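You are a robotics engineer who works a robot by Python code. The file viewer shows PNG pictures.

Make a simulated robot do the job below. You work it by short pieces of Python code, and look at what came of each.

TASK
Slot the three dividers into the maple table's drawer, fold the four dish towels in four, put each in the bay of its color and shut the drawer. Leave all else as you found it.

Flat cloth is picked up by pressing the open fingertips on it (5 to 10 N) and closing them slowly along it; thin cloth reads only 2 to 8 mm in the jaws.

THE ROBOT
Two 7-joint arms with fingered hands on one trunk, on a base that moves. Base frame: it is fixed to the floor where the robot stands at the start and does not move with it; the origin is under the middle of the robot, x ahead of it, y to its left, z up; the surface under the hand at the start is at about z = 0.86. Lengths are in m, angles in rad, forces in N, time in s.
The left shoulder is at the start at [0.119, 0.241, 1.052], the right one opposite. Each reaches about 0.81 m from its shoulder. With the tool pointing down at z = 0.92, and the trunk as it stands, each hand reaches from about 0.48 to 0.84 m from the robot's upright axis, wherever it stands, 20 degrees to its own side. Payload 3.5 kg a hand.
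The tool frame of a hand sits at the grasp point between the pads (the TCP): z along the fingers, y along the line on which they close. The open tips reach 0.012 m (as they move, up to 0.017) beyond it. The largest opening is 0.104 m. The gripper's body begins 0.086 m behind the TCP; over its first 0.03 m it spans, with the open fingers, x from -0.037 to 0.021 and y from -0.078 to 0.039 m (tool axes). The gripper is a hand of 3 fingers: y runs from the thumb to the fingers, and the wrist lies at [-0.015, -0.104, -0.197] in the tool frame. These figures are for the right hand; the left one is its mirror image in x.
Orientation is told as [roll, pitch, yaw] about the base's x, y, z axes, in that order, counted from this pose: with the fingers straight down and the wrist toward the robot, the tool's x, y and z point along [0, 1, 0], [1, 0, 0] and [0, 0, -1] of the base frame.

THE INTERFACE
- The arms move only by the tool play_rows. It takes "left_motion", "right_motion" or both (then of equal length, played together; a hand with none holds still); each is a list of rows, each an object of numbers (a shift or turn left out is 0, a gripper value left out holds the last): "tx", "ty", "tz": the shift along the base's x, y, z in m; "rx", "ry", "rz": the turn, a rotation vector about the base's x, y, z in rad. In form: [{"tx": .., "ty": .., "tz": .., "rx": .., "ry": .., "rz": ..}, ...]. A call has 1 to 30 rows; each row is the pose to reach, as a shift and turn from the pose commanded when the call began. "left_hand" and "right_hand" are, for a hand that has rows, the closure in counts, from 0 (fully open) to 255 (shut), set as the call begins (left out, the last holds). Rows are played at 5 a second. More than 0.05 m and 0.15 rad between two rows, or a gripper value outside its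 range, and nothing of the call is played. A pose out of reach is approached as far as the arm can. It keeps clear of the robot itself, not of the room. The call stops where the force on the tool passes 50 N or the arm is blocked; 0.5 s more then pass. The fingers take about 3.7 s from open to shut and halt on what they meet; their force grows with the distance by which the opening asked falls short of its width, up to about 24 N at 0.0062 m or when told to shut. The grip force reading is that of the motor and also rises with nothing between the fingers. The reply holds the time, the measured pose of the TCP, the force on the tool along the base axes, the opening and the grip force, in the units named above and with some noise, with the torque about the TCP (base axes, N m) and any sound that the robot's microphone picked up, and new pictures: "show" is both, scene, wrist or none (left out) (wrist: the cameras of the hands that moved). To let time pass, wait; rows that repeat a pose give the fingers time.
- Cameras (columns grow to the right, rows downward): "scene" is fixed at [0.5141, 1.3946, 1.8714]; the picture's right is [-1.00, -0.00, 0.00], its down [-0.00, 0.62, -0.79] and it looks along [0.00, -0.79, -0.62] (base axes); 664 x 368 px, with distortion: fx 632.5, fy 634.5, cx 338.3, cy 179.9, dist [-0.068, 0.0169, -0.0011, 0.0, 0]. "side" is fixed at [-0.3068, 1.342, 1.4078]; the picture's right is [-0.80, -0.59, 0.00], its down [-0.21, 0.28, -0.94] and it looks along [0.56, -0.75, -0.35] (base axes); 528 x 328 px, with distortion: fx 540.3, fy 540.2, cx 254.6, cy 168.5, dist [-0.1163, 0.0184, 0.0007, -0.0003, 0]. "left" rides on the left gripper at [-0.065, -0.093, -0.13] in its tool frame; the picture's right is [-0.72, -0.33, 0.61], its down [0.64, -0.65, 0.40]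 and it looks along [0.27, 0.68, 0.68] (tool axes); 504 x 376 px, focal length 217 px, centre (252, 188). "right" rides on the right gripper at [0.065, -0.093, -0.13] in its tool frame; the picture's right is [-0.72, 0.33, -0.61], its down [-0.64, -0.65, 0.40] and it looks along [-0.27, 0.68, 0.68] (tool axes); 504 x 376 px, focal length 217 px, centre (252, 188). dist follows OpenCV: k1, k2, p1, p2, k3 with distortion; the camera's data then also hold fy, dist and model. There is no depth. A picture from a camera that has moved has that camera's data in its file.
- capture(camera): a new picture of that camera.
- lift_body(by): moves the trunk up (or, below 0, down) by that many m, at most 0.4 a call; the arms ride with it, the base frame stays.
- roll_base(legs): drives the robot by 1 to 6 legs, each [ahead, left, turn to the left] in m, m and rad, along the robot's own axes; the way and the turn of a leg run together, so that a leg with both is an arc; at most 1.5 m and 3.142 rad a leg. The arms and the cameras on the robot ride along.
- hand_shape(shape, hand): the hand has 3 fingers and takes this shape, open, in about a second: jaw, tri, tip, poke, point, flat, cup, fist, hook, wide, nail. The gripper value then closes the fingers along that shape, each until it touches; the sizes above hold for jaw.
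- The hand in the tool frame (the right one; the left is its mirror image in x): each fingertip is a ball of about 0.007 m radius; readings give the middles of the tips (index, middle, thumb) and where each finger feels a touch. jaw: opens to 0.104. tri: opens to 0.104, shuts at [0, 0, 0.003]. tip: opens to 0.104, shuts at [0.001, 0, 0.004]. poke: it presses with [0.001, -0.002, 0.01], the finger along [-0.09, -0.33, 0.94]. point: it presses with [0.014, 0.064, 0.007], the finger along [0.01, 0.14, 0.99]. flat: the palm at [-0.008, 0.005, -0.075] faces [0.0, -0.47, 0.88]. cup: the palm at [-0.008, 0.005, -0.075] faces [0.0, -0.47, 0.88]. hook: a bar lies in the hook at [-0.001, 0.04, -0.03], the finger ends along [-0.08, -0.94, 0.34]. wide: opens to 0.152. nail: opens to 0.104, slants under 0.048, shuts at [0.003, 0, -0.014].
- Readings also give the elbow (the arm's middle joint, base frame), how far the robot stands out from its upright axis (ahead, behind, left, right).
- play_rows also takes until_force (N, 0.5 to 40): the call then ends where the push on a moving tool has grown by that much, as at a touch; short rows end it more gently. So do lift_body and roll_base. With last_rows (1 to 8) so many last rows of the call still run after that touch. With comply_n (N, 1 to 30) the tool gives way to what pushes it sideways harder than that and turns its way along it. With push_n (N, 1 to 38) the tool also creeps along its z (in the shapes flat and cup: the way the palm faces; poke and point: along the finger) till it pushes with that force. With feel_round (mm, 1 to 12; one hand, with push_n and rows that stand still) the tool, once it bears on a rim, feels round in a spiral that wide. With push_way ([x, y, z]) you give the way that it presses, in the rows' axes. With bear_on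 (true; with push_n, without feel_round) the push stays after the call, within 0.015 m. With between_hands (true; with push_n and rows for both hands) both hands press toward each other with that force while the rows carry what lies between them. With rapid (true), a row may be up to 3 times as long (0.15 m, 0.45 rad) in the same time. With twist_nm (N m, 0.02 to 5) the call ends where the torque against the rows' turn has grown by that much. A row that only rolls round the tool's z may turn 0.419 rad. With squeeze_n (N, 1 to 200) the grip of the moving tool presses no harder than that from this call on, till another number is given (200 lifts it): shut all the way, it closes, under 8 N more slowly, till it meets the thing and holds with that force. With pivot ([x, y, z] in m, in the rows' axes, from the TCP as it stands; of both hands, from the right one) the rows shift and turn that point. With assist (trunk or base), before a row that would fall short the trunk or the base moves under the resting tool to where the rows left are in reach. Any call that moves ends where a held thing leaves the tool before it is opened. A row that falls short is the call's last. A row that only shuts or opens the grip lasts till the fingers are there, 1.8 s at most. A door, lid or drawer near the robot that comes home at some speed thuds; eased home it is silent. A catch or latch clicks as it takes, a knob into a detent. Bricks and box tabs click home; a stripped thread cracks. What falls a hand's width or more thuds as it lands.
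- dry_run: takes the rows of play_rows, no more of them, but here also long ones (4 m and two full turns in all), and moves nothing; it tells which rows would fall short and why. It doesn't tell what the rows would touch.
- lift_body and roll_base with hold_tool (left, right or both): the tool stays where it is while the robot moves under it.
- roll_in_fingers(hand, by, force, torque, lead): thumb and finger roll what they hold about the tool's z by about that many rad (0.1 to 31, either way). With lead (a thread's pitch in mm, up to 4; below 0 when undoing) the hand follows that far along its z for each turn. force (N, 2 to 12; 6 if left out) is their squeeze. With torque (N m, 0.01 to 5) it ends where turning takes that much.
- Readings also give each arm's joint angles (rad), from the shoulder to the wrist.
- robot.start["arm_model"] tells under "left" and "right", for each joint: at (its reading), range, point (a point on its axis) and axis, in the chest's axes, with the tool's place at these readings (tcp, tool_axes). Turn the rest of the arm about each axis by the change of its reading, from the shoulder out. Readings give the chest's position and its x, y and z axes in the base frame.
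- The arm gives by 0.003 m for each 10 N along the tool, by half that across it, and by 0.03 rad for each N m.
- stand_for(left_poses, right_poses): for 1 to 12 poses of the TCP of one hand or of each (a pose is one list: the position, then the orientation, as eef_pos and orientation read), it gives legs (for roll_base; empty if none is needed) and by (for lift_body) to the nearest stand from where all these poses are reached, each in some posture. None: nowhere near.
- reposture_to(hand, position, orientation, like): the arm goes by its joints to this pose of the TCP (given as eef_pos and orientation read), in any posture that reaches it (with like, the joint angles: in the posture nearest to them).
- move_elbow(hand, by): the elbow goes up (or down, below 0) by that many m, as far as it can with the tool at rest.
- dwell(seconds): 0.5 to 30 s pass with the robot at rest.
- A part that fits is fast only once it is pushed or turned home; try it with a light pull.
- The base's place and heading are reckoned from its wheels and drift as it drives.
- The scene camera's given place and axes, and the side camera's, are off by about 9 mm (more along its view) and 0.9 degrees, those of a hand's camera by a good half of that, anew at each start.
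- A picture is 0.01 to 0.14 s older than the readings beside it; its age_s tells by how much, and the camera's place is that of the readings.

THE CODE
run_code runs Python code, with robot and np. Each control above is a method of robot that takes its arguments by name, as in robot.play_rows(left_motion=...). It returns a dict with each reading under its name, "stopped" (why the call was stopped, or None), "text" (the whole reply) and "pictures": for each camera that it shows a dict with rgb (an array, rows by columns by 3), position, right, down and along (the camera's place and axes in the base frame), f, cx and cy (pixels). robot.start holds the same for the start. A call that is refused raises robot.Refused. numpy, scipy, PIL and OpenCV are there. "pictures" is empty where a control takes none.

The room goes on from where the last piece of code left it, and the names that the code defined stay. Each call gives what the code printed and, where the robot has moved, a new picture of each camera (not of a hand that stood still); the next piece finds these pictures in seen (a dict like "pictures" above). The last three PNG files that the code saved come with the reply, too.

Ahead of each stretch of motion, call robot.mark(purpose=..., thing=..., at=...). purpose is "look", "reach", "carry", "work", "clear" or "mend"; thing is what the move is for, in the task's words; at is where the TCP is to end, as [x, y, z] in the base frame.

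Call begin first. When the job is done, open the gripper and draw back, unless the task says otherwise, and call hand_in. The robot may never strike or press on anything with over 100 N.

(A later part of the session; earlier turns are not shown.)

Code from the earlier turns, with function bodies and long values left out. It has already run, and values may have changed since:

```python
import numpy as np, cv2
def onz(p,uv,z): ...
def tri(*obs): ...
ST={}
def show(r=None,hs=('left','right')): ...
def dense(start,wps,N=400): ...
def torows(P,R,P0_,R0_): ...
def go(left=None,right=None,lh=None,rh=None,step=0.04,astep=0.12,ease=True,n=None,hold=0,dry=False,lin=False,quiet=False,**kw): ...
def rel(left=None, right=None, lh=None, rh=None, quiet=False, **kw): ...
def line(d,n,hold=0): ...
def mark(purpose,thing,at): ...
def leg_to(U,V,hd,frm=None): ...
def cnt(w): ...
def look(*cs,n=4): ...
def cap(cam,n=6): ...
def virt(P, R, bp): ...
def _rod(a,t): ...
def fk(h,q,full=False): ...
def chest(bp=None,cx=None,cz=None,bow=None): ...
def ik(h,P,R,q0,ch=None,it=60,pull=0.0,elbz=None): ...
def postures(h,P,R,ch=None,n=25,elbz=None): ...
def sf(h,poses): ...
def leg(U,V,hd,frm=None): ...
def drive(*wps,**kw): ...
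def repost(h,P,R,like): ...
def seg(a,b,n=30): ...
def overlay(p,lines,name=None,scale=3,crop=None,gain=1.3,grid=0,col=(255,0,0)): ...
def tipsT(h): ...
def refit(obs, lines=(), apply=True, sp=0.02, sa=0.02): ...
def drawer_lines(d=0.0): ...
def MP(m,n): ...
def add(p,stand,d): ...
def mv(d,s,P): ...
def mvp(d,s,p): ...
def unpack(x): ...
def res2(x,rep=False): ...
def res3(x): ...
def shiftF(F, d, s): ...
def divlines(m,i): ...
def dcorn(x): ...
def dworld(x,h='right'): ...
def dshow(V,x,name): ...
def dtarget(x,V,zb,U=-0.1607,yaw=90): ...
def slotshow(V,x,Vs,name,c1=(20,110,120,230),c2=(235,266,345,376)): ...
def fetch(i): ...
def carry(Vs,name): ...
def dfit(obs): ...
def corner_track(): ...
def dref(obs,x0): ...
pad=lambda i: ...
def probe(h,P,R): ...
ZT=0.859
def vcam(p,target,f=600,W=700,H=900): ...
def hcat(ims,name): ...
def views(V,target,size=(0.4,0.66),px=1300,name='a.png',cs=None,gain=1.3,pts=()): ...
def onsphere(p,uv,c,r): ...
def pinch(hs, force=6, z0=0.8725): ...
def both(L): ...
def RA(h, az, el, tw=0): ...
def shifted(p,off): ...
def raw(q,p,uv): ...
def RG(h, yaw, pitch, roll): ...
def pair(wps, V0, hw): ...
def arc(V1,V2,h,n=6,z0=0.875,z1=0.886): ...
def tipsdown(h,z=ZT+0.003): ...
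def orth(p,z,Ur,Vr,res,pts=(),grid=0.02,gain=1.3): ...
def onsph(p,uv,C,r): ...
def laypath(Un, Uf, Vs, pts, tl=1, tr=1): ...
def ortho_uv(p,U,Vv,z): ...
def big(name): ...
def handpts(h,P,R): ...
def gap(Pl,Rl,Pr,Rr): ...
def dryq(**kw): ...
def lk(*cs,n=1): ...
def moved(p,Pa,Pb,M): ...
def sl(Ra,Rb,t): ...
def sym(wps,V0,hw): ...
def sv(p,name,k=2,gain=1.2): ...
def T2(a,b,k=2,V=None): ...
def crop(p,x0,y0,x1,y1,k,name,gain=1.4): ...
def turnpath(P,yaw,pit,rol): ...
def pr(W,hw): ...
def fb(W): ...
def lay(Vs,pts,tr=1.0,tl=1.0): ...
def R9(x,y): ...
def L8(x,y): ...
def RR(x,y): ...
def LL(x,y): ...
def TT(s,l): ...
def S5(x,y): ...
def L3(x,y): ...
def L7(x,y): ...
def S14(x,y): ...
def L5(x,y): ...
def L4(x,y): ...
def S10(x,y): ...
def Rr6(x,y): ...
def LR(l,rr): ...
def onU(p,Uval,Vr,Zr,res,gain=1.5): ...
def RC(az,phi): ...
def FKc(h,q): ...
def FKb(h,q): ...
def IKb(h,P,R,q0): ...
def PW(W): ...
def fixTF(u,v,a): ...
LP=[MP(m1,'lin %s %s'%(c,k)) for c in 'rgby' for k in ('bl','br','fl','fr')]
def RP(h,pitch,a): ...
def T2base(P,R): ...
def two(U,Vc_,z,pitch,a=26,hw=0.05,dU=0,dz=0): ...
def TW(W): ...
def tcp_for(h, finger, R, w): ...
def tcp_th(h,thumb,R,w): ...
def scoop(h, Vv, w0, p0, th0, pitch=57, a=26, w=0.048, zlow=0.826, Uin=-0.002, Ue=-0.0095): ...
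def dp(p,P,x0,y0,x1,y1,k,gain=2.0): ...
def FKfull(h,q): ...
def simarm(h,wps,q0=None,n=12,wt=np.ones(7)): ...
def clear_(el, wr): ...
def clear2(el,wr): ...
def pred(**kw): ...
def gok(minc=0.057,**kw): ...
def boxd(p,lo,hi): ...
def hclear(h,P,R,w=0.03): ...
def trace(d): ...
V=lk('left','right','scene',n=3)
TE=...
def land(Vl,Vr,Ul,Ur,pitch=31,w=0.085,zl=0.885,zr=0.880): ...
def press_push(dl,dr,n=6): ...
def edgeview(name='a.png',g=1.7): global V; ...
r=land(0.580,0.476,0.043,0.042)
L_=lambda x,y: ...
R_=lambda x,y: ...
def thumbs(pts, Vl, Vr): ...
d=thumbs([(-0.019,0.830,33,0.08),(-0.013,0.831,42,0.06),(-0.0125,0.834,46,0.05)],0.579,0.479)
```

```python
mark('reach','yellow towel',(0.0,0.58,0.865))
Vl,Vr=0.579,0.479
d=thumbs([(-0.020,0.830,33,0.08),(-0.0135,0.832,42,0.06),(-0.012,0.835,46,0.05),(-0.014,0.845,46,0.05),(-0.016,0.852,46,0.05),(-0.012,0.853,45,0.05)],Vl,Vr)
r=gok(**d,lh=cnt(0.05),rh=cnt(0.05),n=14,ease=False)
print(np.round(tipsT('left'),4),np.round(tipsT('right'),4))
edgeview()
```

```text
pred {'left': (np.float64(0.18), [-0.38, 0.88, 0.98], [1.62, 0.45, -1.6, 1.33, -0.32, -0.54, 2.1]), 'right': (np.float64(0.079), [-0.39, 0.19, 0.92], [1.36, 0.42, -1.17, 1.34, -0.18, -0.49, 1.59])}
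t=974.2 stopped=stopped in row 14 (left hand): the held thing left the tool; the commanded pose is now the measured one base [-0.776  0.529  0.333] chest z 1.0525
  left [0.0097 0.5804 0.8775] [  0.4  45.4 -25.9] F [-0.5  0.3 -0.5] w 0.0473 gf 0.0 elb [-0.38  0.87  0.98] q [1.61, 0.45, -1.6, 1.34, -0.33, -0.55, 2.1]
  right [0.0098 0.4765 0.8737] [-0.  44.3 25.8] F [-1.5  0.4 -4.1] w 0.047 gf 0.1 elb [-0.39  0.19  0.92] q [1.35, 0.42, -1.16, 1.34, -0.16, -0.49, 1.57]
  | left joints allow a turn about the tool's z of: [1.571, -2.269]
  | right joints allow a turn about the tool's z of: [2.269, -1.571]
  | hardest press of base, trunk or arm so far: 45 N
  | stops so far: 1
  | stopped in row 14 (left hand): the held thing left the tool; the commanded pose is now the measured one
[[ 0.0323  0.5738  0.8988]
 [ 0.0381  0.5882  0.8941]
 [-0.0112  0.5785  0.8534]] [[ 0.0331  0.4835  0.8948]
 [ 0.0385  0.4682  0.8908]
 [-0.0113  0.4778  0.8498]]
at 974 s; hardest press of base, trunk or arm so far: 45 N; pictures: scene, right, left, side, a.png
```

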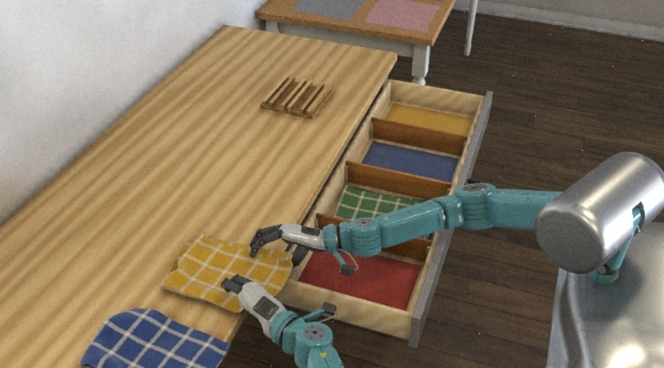

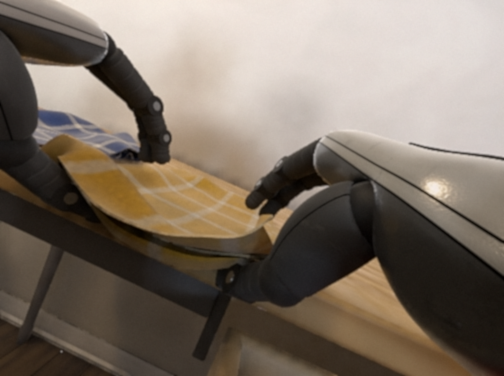

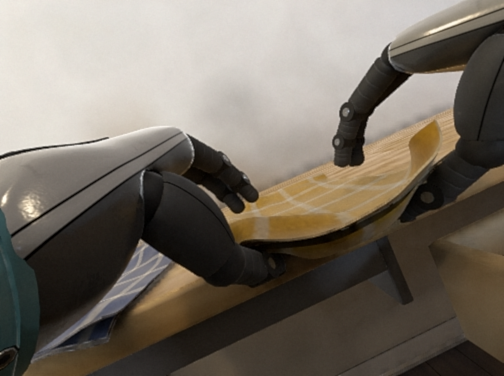

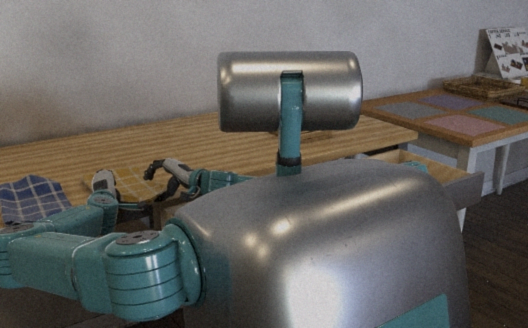

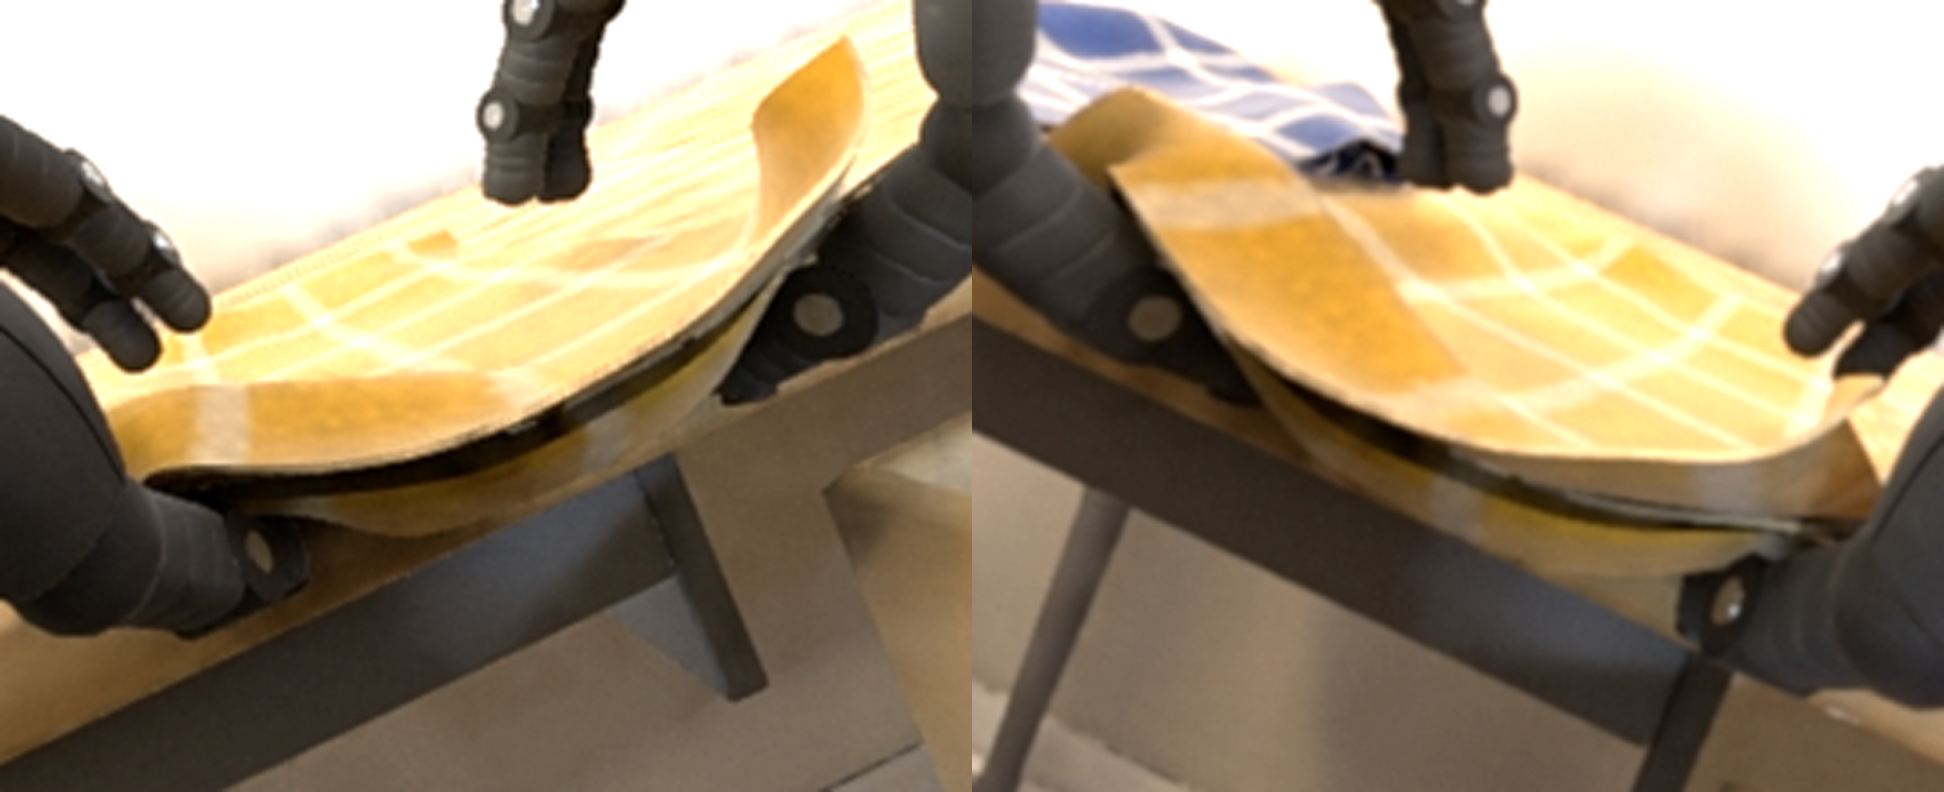

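```python
d=thumbs([(-0.012,0.852,42,0.02)],Vl,Vr-0.002)
r=gok(**d,lh=cnt(0.02),rh=cnt(0.02),n=6,quiet=True)
d=thumbs([(-0.0125,0.8615,42,0.0)],Vl,Vr-0.002)
r=gok(**d,lh=255,rh=255,n=4,hold=4,ease=False)
print(ST['left_fingertips'],ST['right_fingertips'])
mark('carry','yellow towel',(-0.01,0.528,0.92))
r=gok(**TW([(-0.008,0.528,0.92,48,26,0.052)]),step=0.015)
edgeview(g=2.0)
```

```text
pred {'left': (np.float64(0.204), [-0.38, 0.89, 0.98], [1.64, 0.49, -1.63, 1.42, -0.22, -0.59, 2.06]), 'right': (np.float64(0.094), [-0.4, 0.18, 0.92], [1.35, 0.46, -1.19, 1.44, -0.09, -0.55, 1.55])}
t=979.1 stopped=None base [-0.776  0.529  0.333] chest z 1.0525
  left [-0.0075  0.5804  0.8694] [ -0.   42.2 -26.1] F [-0.1 -0.6  0.8] w 0.0118 gf 10.6 elb [-0.38  0.88  0.98] q [1.63, 0.49, -1.63, 1.42, -0.23, -0.58, 2.06]
  right [-0.0086  0.4765  0.8709] [ 0.4 41.9 26. ] F [-0.3  2.2  0.2] w 0.0059 gf 23.5 elb [-0.4   0.18  0.92] q [1.36, 0.46, -1.19, 1.44, -0.08, -0.55, 1.54]
  | left joints allow a turn about the tool's z of: [1.745, -2.443]
  | right joints allow a turn about the tool's z of: [2.443, -1.745]
  | hardest press of base, trunk or arm so far: 45 N
  | stops so far: 1
[[-0.005, 0.0091, 0.0038], [0.0112, 0.012, 0.0031], [-0.0013, -0.0074, 0.0008]] [[0.011, 0.0072, 0.0032], [-0.0115, 0.012, 0.0036], [0.0007, -0.0058, 0.0009]]
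pred {'left': (np.float64(0.212), [-0.38, 0.89, 1.0], [1.68, 0.51, -1.6, 1.49, -0.27, -0.63, 2.04]), 'right': (np.float64(0.099), [-0.4, 0.17, 0.93], [1.38, 0.48, -1.14, 1.5, -0.15, -0.58, 1.54])}
t=981.5 stopped=None base [-0.776  0.529  0.333] chest z 1.0528
  left [-0.0075  0.5798  0.9191] [  0.1  47.7 -26. ] F [ 0.  -0.8  0.1] w 0.0101 gf 10.8 elb [-0.38  0.89  1.  ] q [1.68, 0.51, -1.61, 1.48, -0.26, -0.63, 2.05]
  right [-0.0072  0.4751  0.9177] [ 0.  47.5 26. ] F [-1.3  0.6 -4.5] w 0.0044 gf 24.2 elb [-0.4   0.17  0.93] q [1.37, 0.47, -1.13, 1.5, -0.13, -0.57, 1.52]
  | left joints allow a turn about the tool's z of: [1.92, -2.793]
  | right joints allow a turn about the tool's z of: [2.793, -2.094]
  | hardest press of base, trunk or arm so far: 45 N
  | stops so far: 1
at 982 s; hardest press of base, trunk or arm so far: 45 N; pictures: scene, right, left, side, a.png
```

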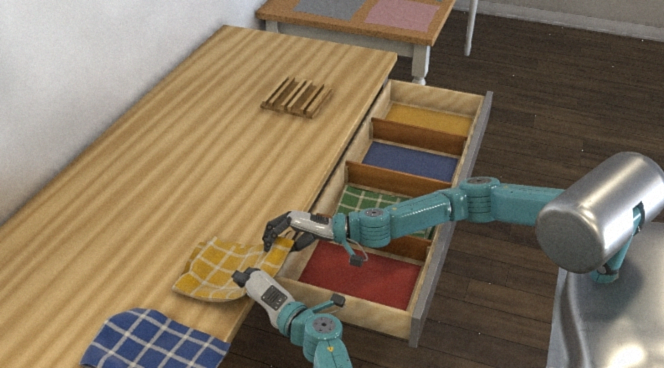

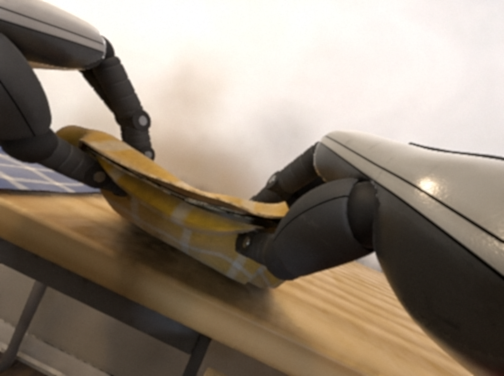

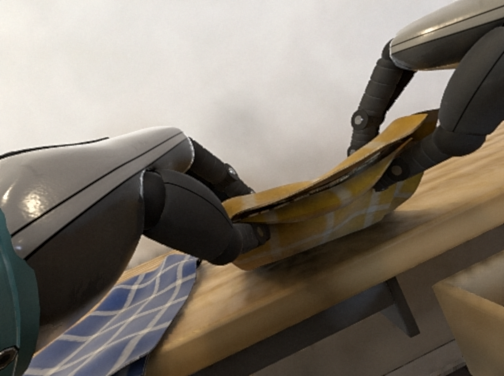

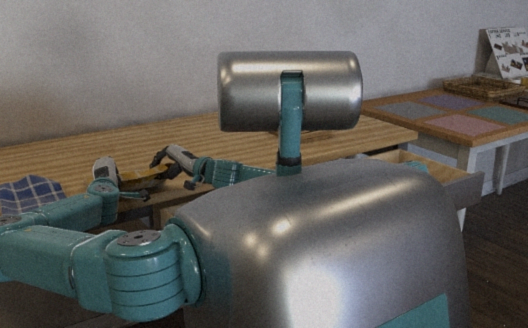

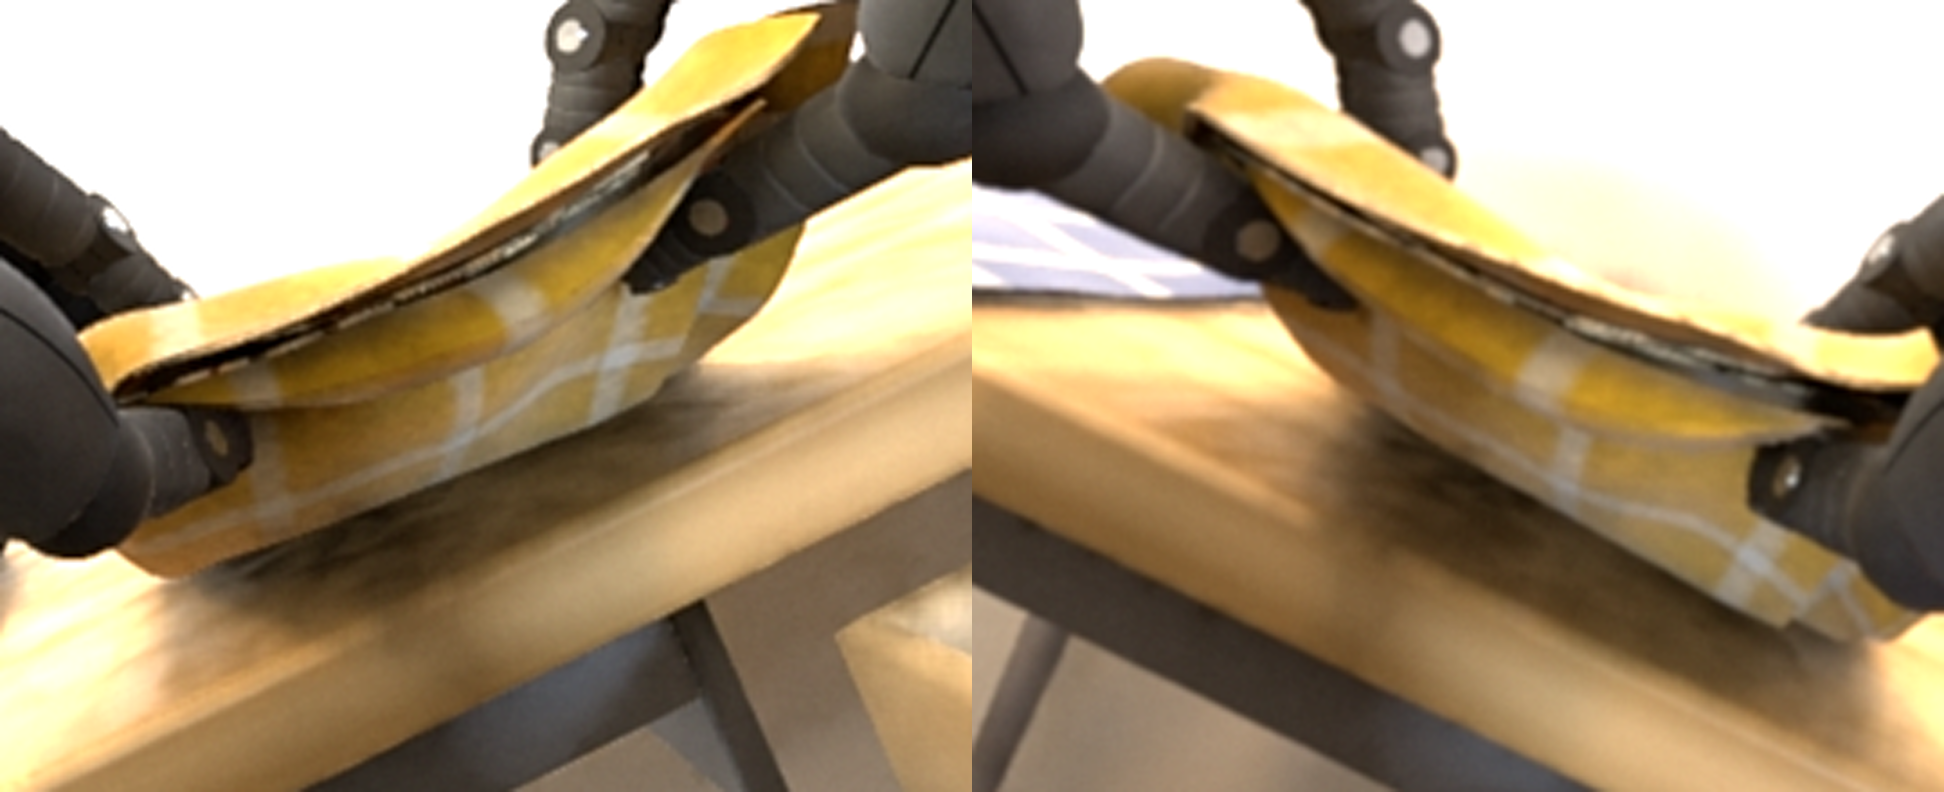

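```python
hw_=0.052
d=TW([(-0.003,0.528,0.99,50,26,hw_),(0.012,0.528,1.085,52,26,hw_)])
trace(d)
r=gok(**d,step=0.025,hold=1)
V=lk('left','right','scene','side',n=3)
hcat([crop(V['scene'],170,140,330,310,5.5,None,1.3),crop(V['side'],60,70,220,230,5.5,None,1.8)],'a.png')
hcat([onU(V['left'],0.03,(0.38,0.68),(0.9,1.14),0.0004,1.6),onU(V['right'],0.03,(0.38,0.68),(0.9,1.14),0.0004,1.6)],'b.png')
```

```text
left min|q6| 0.56 clr 0.229
    [ 1.83  0.52 -1.62  1.51 -0.11 -0.63  1.97] [-0.38  0.9   1.04]
    [ 2.05  0.48 -1.67  1.42  0.14 -0.56  1.86] [-0.38  0.88  1.1 ]
right min|q6| 0.58 clr 0.113
    [ 1.52  0.49 -1.16  1.53  0.01 -0.63  1.46] [-0.38  0.17  0.97]
    [ 1.75  0.46 -1.19  1.43  0.24 -0.63  1.35] [-0.37  0.18  1.03]
pred {'left': (np.float64(0.229), [-0.38, 0.88, 1.1], [2.05, 0.48, -1.67, 1.42, 0.14, -0.56, 1.86]), 'right': (np.float64(0.113), [-0.37, 0.18, 1.03], [1.75, 0.46, -1.19, 1.43, 0.24, -0.63, 1.35])}
t=984.0 stopped=None base [-0.776  0.529  0.333] chest z 1.0533
  left [0.0106 0.5801 1.0851] [  0.2  51.9 -26.2] F [-0.1 -1.  -0.4] w 0.0101 gf 10.6 elb [-0.38  0.88  1.1 ] q [2.05, 0.48, -1.67, 1.42, 0.14, -0.57, 1.86]
  right [0.0116 0.4759 1.0846] [-0.2 52.4 25.9] F [-1.2  0.9 -4.9] w 0.0044 gf 23.8 elb [-0.37  0.18  1.02] q [1.74, 0.46, -1.18, 1.44, 0.22, -0.63, 1.35]
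  | left joints allow a turn about the tool's z of: [1.571, -1.92]
  | right joints allow a turn about the tool's z of: [2.094, -1.571]
  | hardest press of base, trunk or arm so far: 45 N
  | stops so far: 1
at 986 s; hardest press of base, trunk or arm so far: 45 N; pictures: scene, right, left, side, a.png, b.png
```

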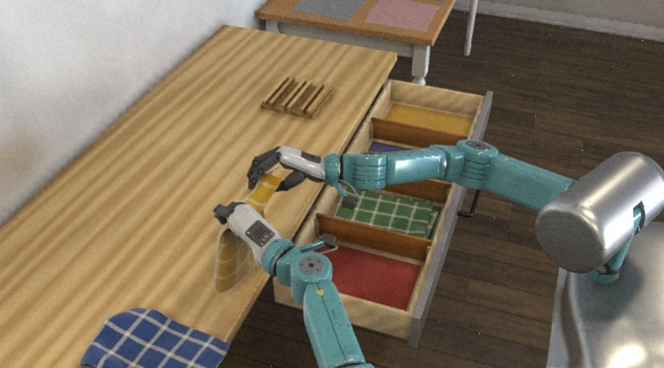

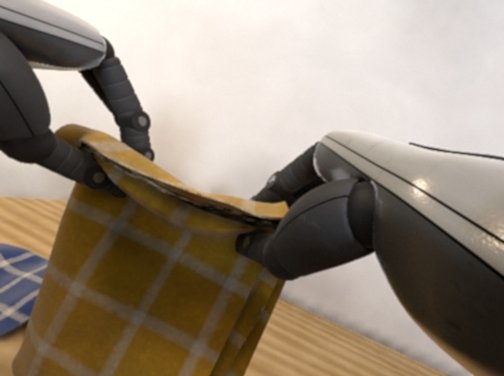

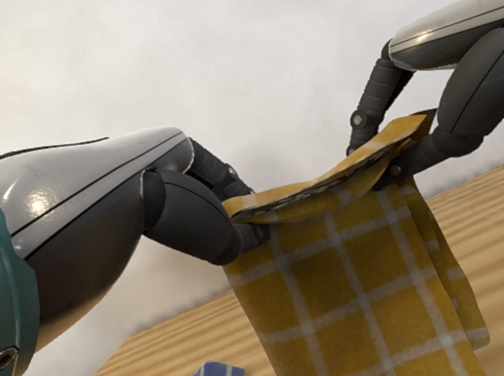

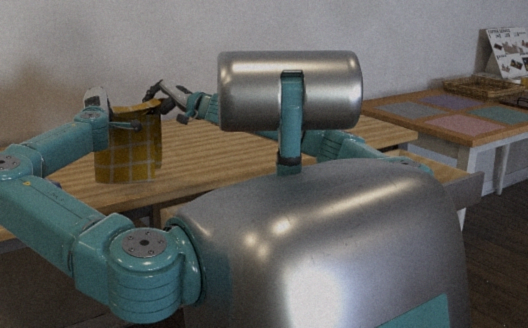

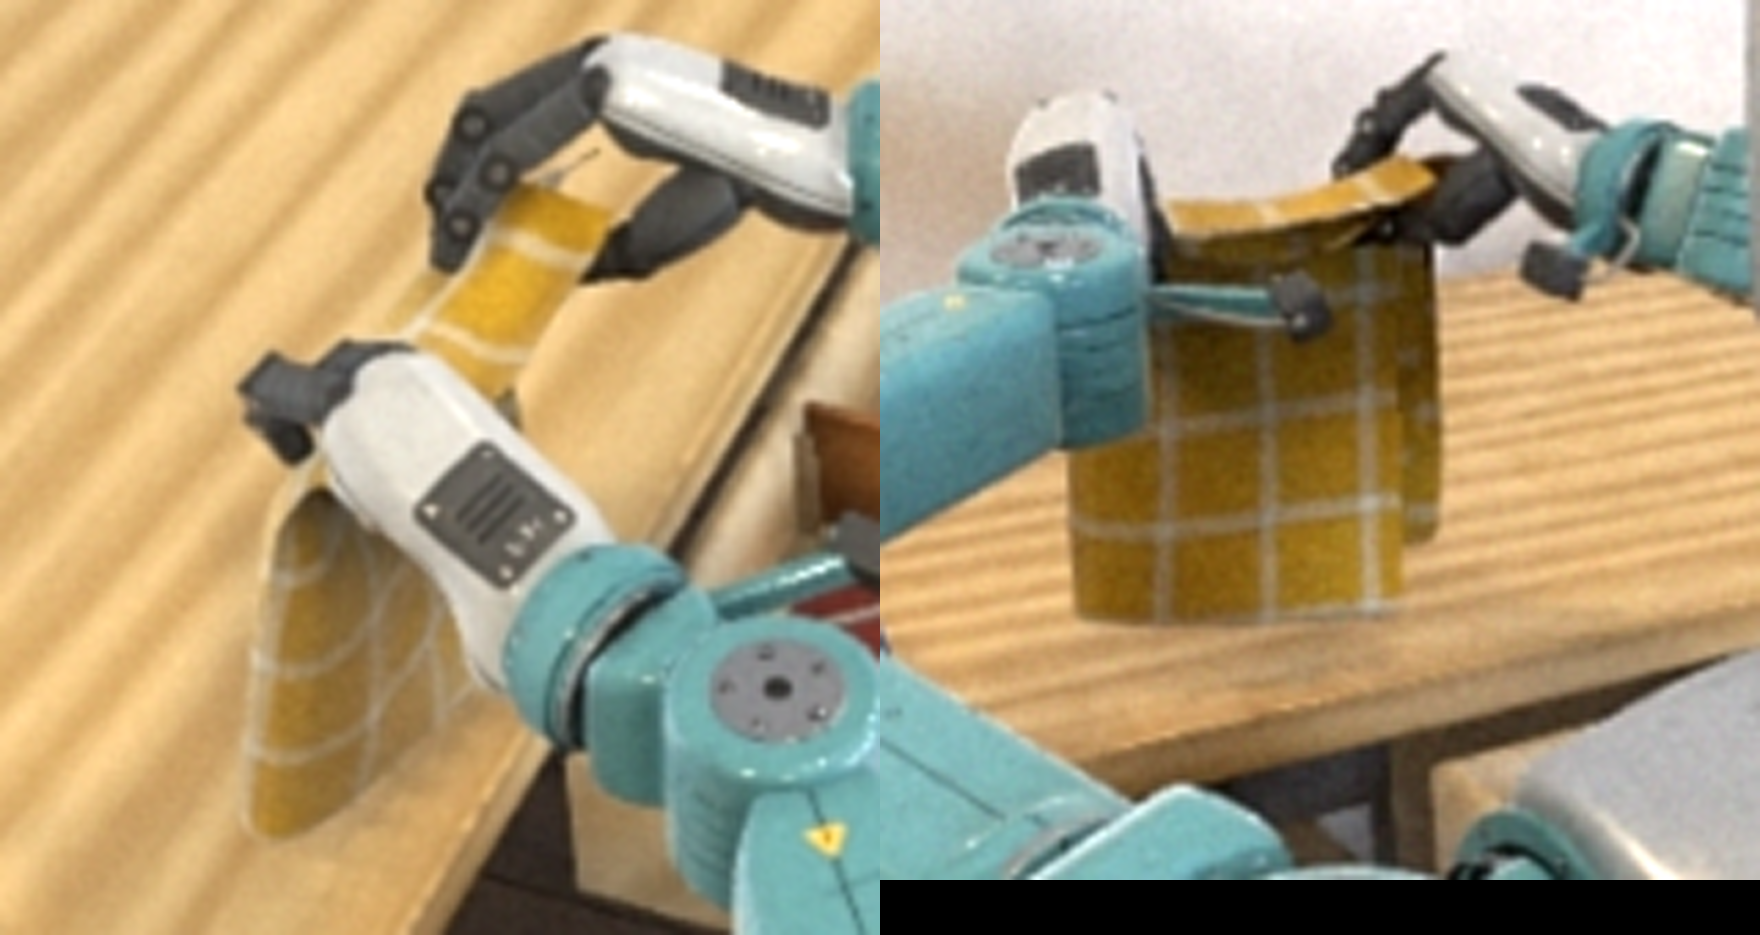

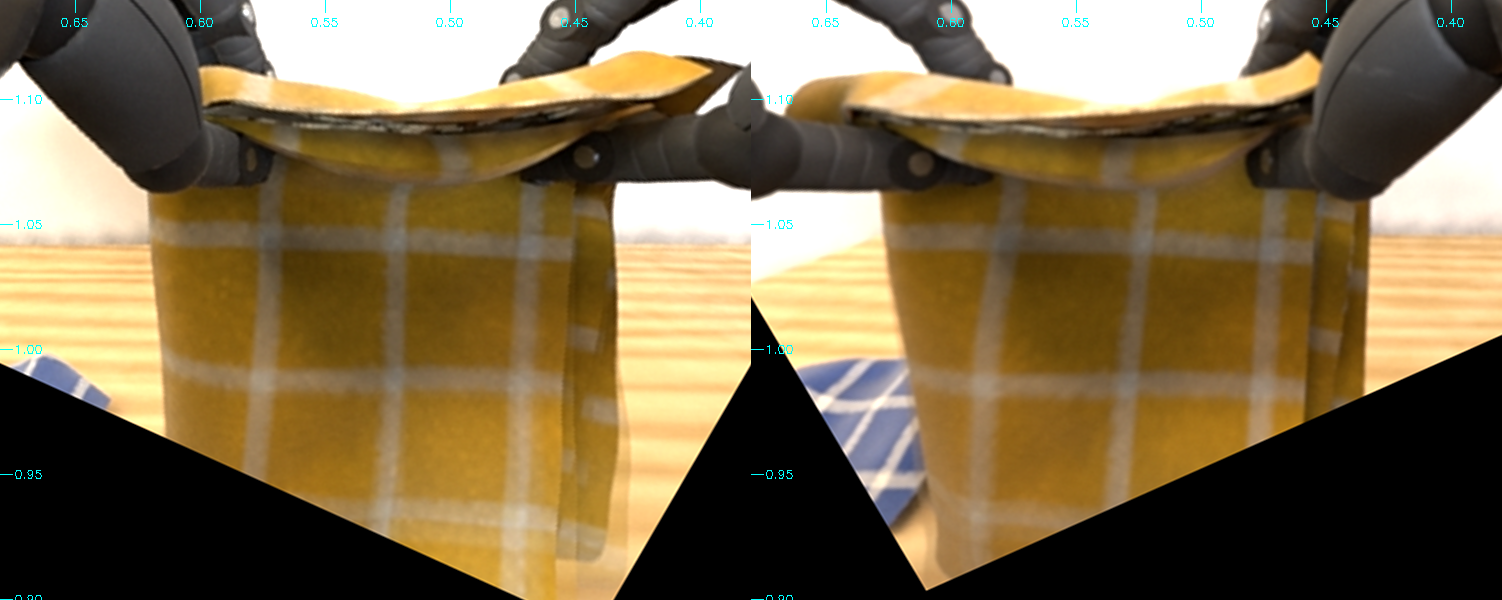

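```python
p=V['scene']
print('leg foot',onz(p,(411,194),0.0))
print('corner',tri((p,(428,42)),(seen_side:=V['side'],(483,145))))
for z in (0.72,0.76,0.8): print(z,onz(p,(428,42),z),onz(p,(258,10),z),onz(p,(447,2),z))
print(onz(p,(469,55),0))
hcat([crop(p,240,0,520,200,3.5,None,1.3),crop(V['side'],340,60,528,260,3.5,None,1.6)],'a.png')
```

```text
leg foot [-0.0336 -0.8598  0.    ]
corner (array([-0.0385, -0.925 ,  0.7435]), [3.8, 3.7])
0.72 [-0.0292 -0.9408  0.72  ] [ 0.7317 -0.9867  0.72  ] [-0.0201 -1.3445  0.72  ]
0.76 [-0.0441 -0.8627  0.76  ] [ 0.6904 -0.907   0.76  ] [-0.0353 -1.2525  0.76  ]
0.8 [-0.0591 -0.7846  0.8   ] [ 0.6491 -0.8274  0.8   ] [-0.0506 -1.1604  0.8   ]
[-0.0402 -2.264   0.    ]
at 986 s; hardest press of base, trunk or arm so far: 45 N; pictures: a.png
```

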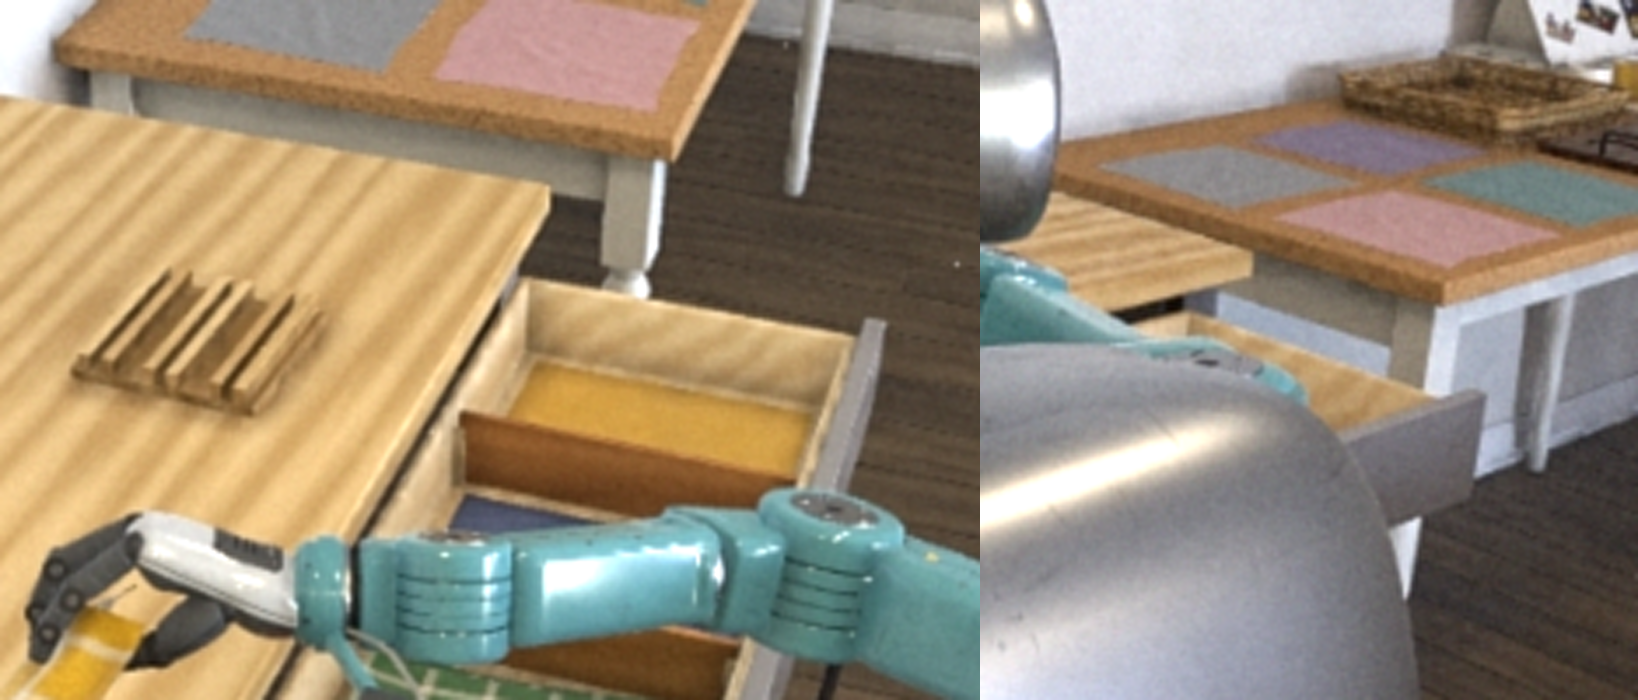

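```python
import inspect
show()
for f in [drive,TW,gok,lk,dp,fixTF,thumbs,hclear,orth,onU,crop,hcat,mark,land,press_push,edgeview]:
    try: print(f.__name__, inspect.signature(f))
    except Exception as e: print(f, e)
print(LP)
g=lk('left','right','scene','side',n=2)
print(type(g), g.keys() if hasattr(g,'keys') else '')
from PIL import Image
Image.fromarray(np.asarray(g['scene']['rgb']).astype(np.uint8)).resize((1328,736),Image.LANCZOS).save('a.png')
Image.fromarray(np.asarray(g['side']['rgb']).astype(np.uint8)).resize((1056,656),Image.LANCZOS).save('b.png')
Image.fromarray(np.hstack([np.asarray(g['left']['rgb']),np.asarray(g['right']['rgb'])]).astype(np.uint8)).resize((1764,658),Image.LANCZOS).save('c.png')
```

```text
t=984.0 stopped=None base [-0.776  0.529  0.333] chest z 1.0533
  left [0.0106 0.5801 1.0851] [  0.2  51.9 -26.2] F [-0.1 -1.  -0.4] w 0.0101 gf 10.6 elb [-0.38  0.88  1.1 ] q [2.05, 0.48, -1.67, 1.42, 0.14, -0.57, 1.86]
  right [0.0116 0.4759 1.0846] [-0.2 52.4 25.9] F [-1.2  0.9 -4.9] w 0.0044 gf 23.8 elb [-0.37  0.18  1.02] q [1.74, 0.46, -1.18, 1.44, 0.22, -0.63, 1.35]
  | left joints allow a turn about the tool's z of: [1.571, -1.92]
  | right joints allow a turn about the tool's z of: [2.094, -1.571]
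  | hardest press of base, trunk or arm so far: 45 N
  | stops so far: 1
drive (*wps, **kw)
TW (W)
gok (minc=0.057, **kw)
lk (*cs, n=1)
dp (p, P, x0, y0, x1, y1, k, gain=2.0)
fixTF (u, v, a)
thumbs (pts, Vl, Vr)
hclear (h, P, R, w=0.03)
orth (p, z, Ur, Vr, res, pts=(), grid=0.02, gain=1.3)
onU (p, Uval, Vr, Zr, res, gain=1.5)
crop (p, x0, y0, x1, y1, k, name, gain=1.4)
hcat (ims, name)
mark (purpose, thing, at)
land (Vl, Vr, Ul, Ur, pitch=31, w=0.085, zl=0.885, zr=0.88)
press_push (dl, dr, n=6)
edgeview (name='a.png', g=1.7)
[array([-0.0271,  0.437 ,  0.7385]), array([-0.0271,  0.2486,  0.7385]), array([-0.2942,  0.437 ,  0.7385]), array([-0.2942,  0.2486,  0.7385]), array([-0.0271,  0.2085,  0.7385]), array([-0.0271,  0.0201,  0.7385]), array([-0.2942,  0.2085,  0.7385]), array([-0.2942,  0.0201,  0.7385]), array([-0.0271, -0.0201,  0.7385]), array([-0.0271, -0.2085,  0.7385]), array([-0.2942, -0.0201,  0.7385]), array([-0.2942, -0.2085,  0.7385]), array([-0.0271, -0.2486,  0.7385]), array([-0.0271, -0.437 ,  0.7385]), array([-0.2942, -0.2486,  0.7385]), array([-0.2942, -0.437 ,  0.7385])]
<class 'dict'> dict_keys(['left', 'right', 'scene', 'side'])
at 986 s; hardest press of base, trunk or arm so far: 45 N; pictures: a.png, b.png, c.png
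```

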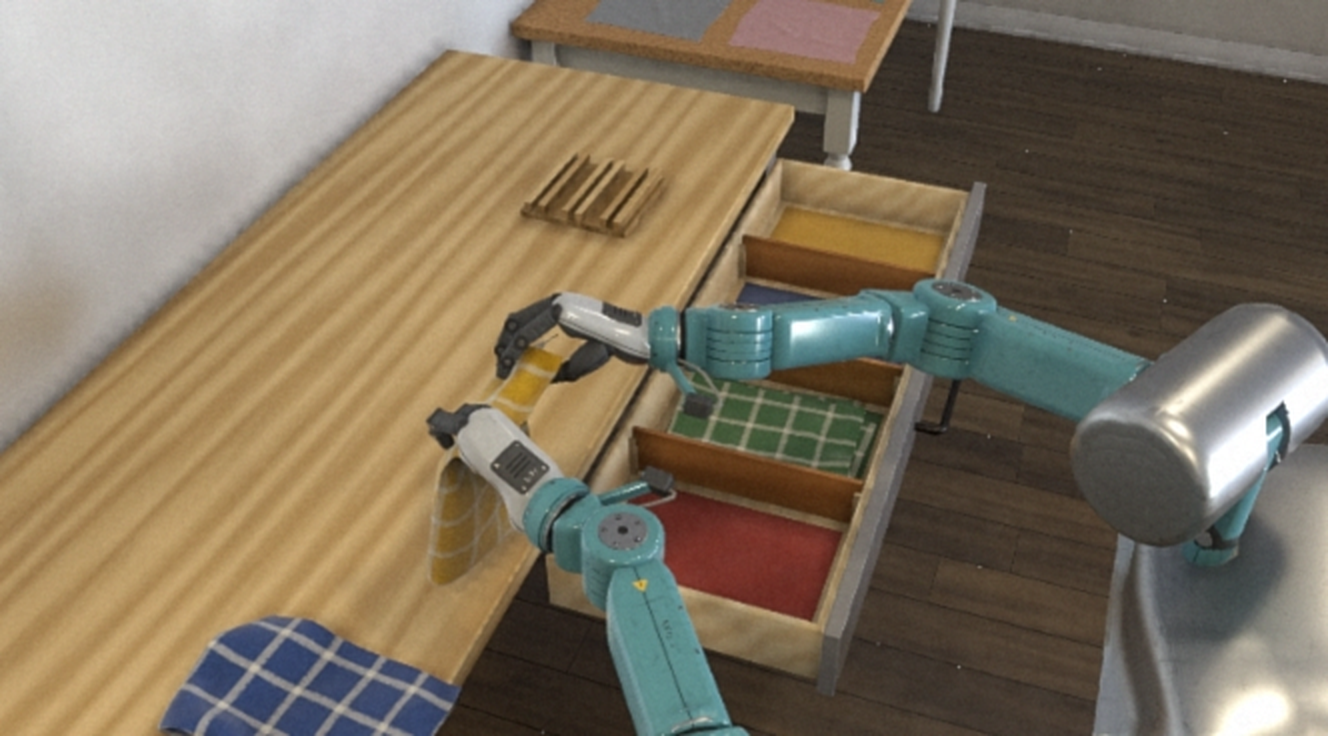

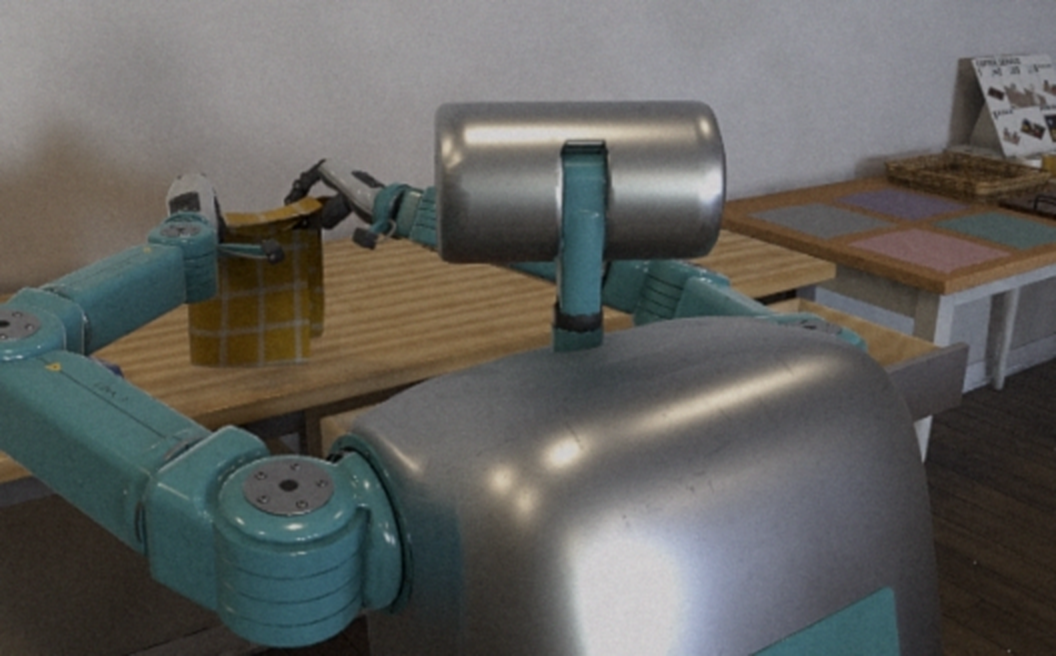

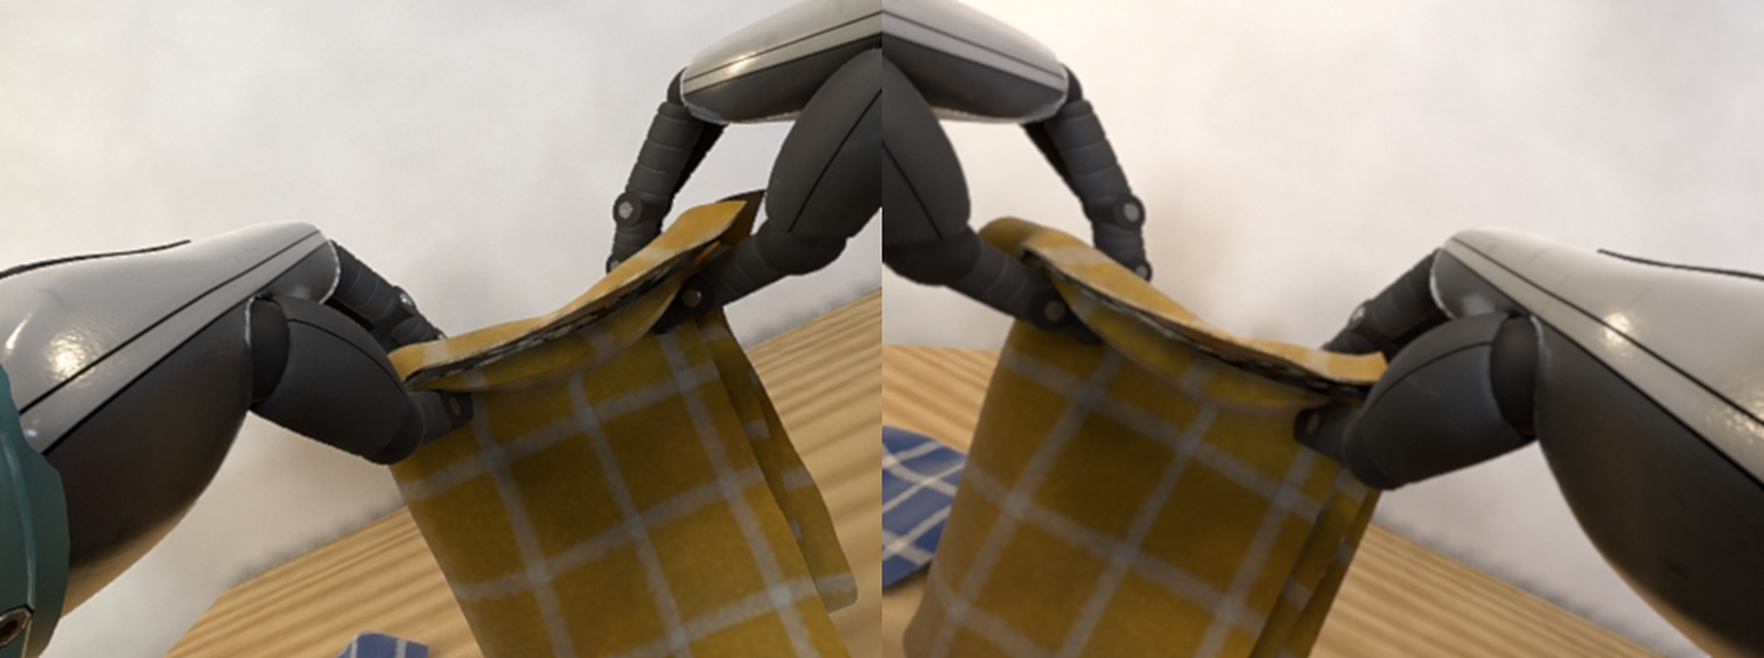

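```python
mark('carry','yellow dish towel',(0.012,-0.343,1.085))
r=drive((-0.776,-0.343,0))
show()
g=lk('left','right','scene','side',n=2)
Image.fromarray(np.asarray(g['scene']['rgb']).astype(np.uint8)).resize((1328,736),Image.LANCZOS).save('a.png')
Image.fromarray(np.asarray(g['side']['rgb']).astype(np.uint8)).resize((1056,656),Image.LANCZOS).save('b.png')
Image.fromarray(np.hstack([np.asarray(g['left']['rgb']),np.asarray(g['right']['rgb'])]).astype(np.uint8)).resize((1764,658),Image.LANCZOS).save('c.png')
```

```text
t=990.7 stopped=None base [-0.778 -0.346 -0.297] chest z 1.0533
  left [ 0.0069 -0.3002  1.0845] [ -0.5  51.9 -26.2] F [ 0.2 -0.2 -0.2] w 0.0101 gf 11.0 elb [-0.38  0.01  1.1 ] q [2.04, 0.48, -1.67, 1.42, 0.14, -0.56, 1.86]
  right [ 0.0063 -0.4046  1.0845] [-0.8 52.4 25.9] F [-1.5  1.1 -4.5] w 0.0044 gf 24.0 elb [-0.38 -0.7   1.02] q [1.74, 0.46, -1.18, 1.44, 0.22, -0.63, 1.35]
  | hardest press of base, trunk or arm so far: 45 N
  | stops so far: 1
t=990.7 stopped=None base [-0.778 -0.346 -0.297] chest z 1.0533
  left [ 0.0069 -0.3002  1.0845] [ -0.5  51.9 -26.2] F [ 0.2 -0.2 -0.2] w 0.0101 gf 11.0 elb [-0.38  0.01  1.1 ] q [2.04, 0.48, -1.67, 1.42, 0.14, -0.56, 1.86]
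  right [ 0.0063 -0.4046  1.0845] [-0.8 52.4 25.9] F [-1.5  1.1 -4.5] w 0.0044 gf 24.0 elb [-0.38 -0.7   1.02] q [1.74, 0.46, -1.18, 1.44, 0.22, -0.63, 1.35]
  | hardest press of base, trunk or arm so far: 45 N
  | stops so far: 1
at 991 s; hardest press of base, trunk or arm so far: 45 N; pictures: scene, right, left, side, a.png, b.png, c.png
```

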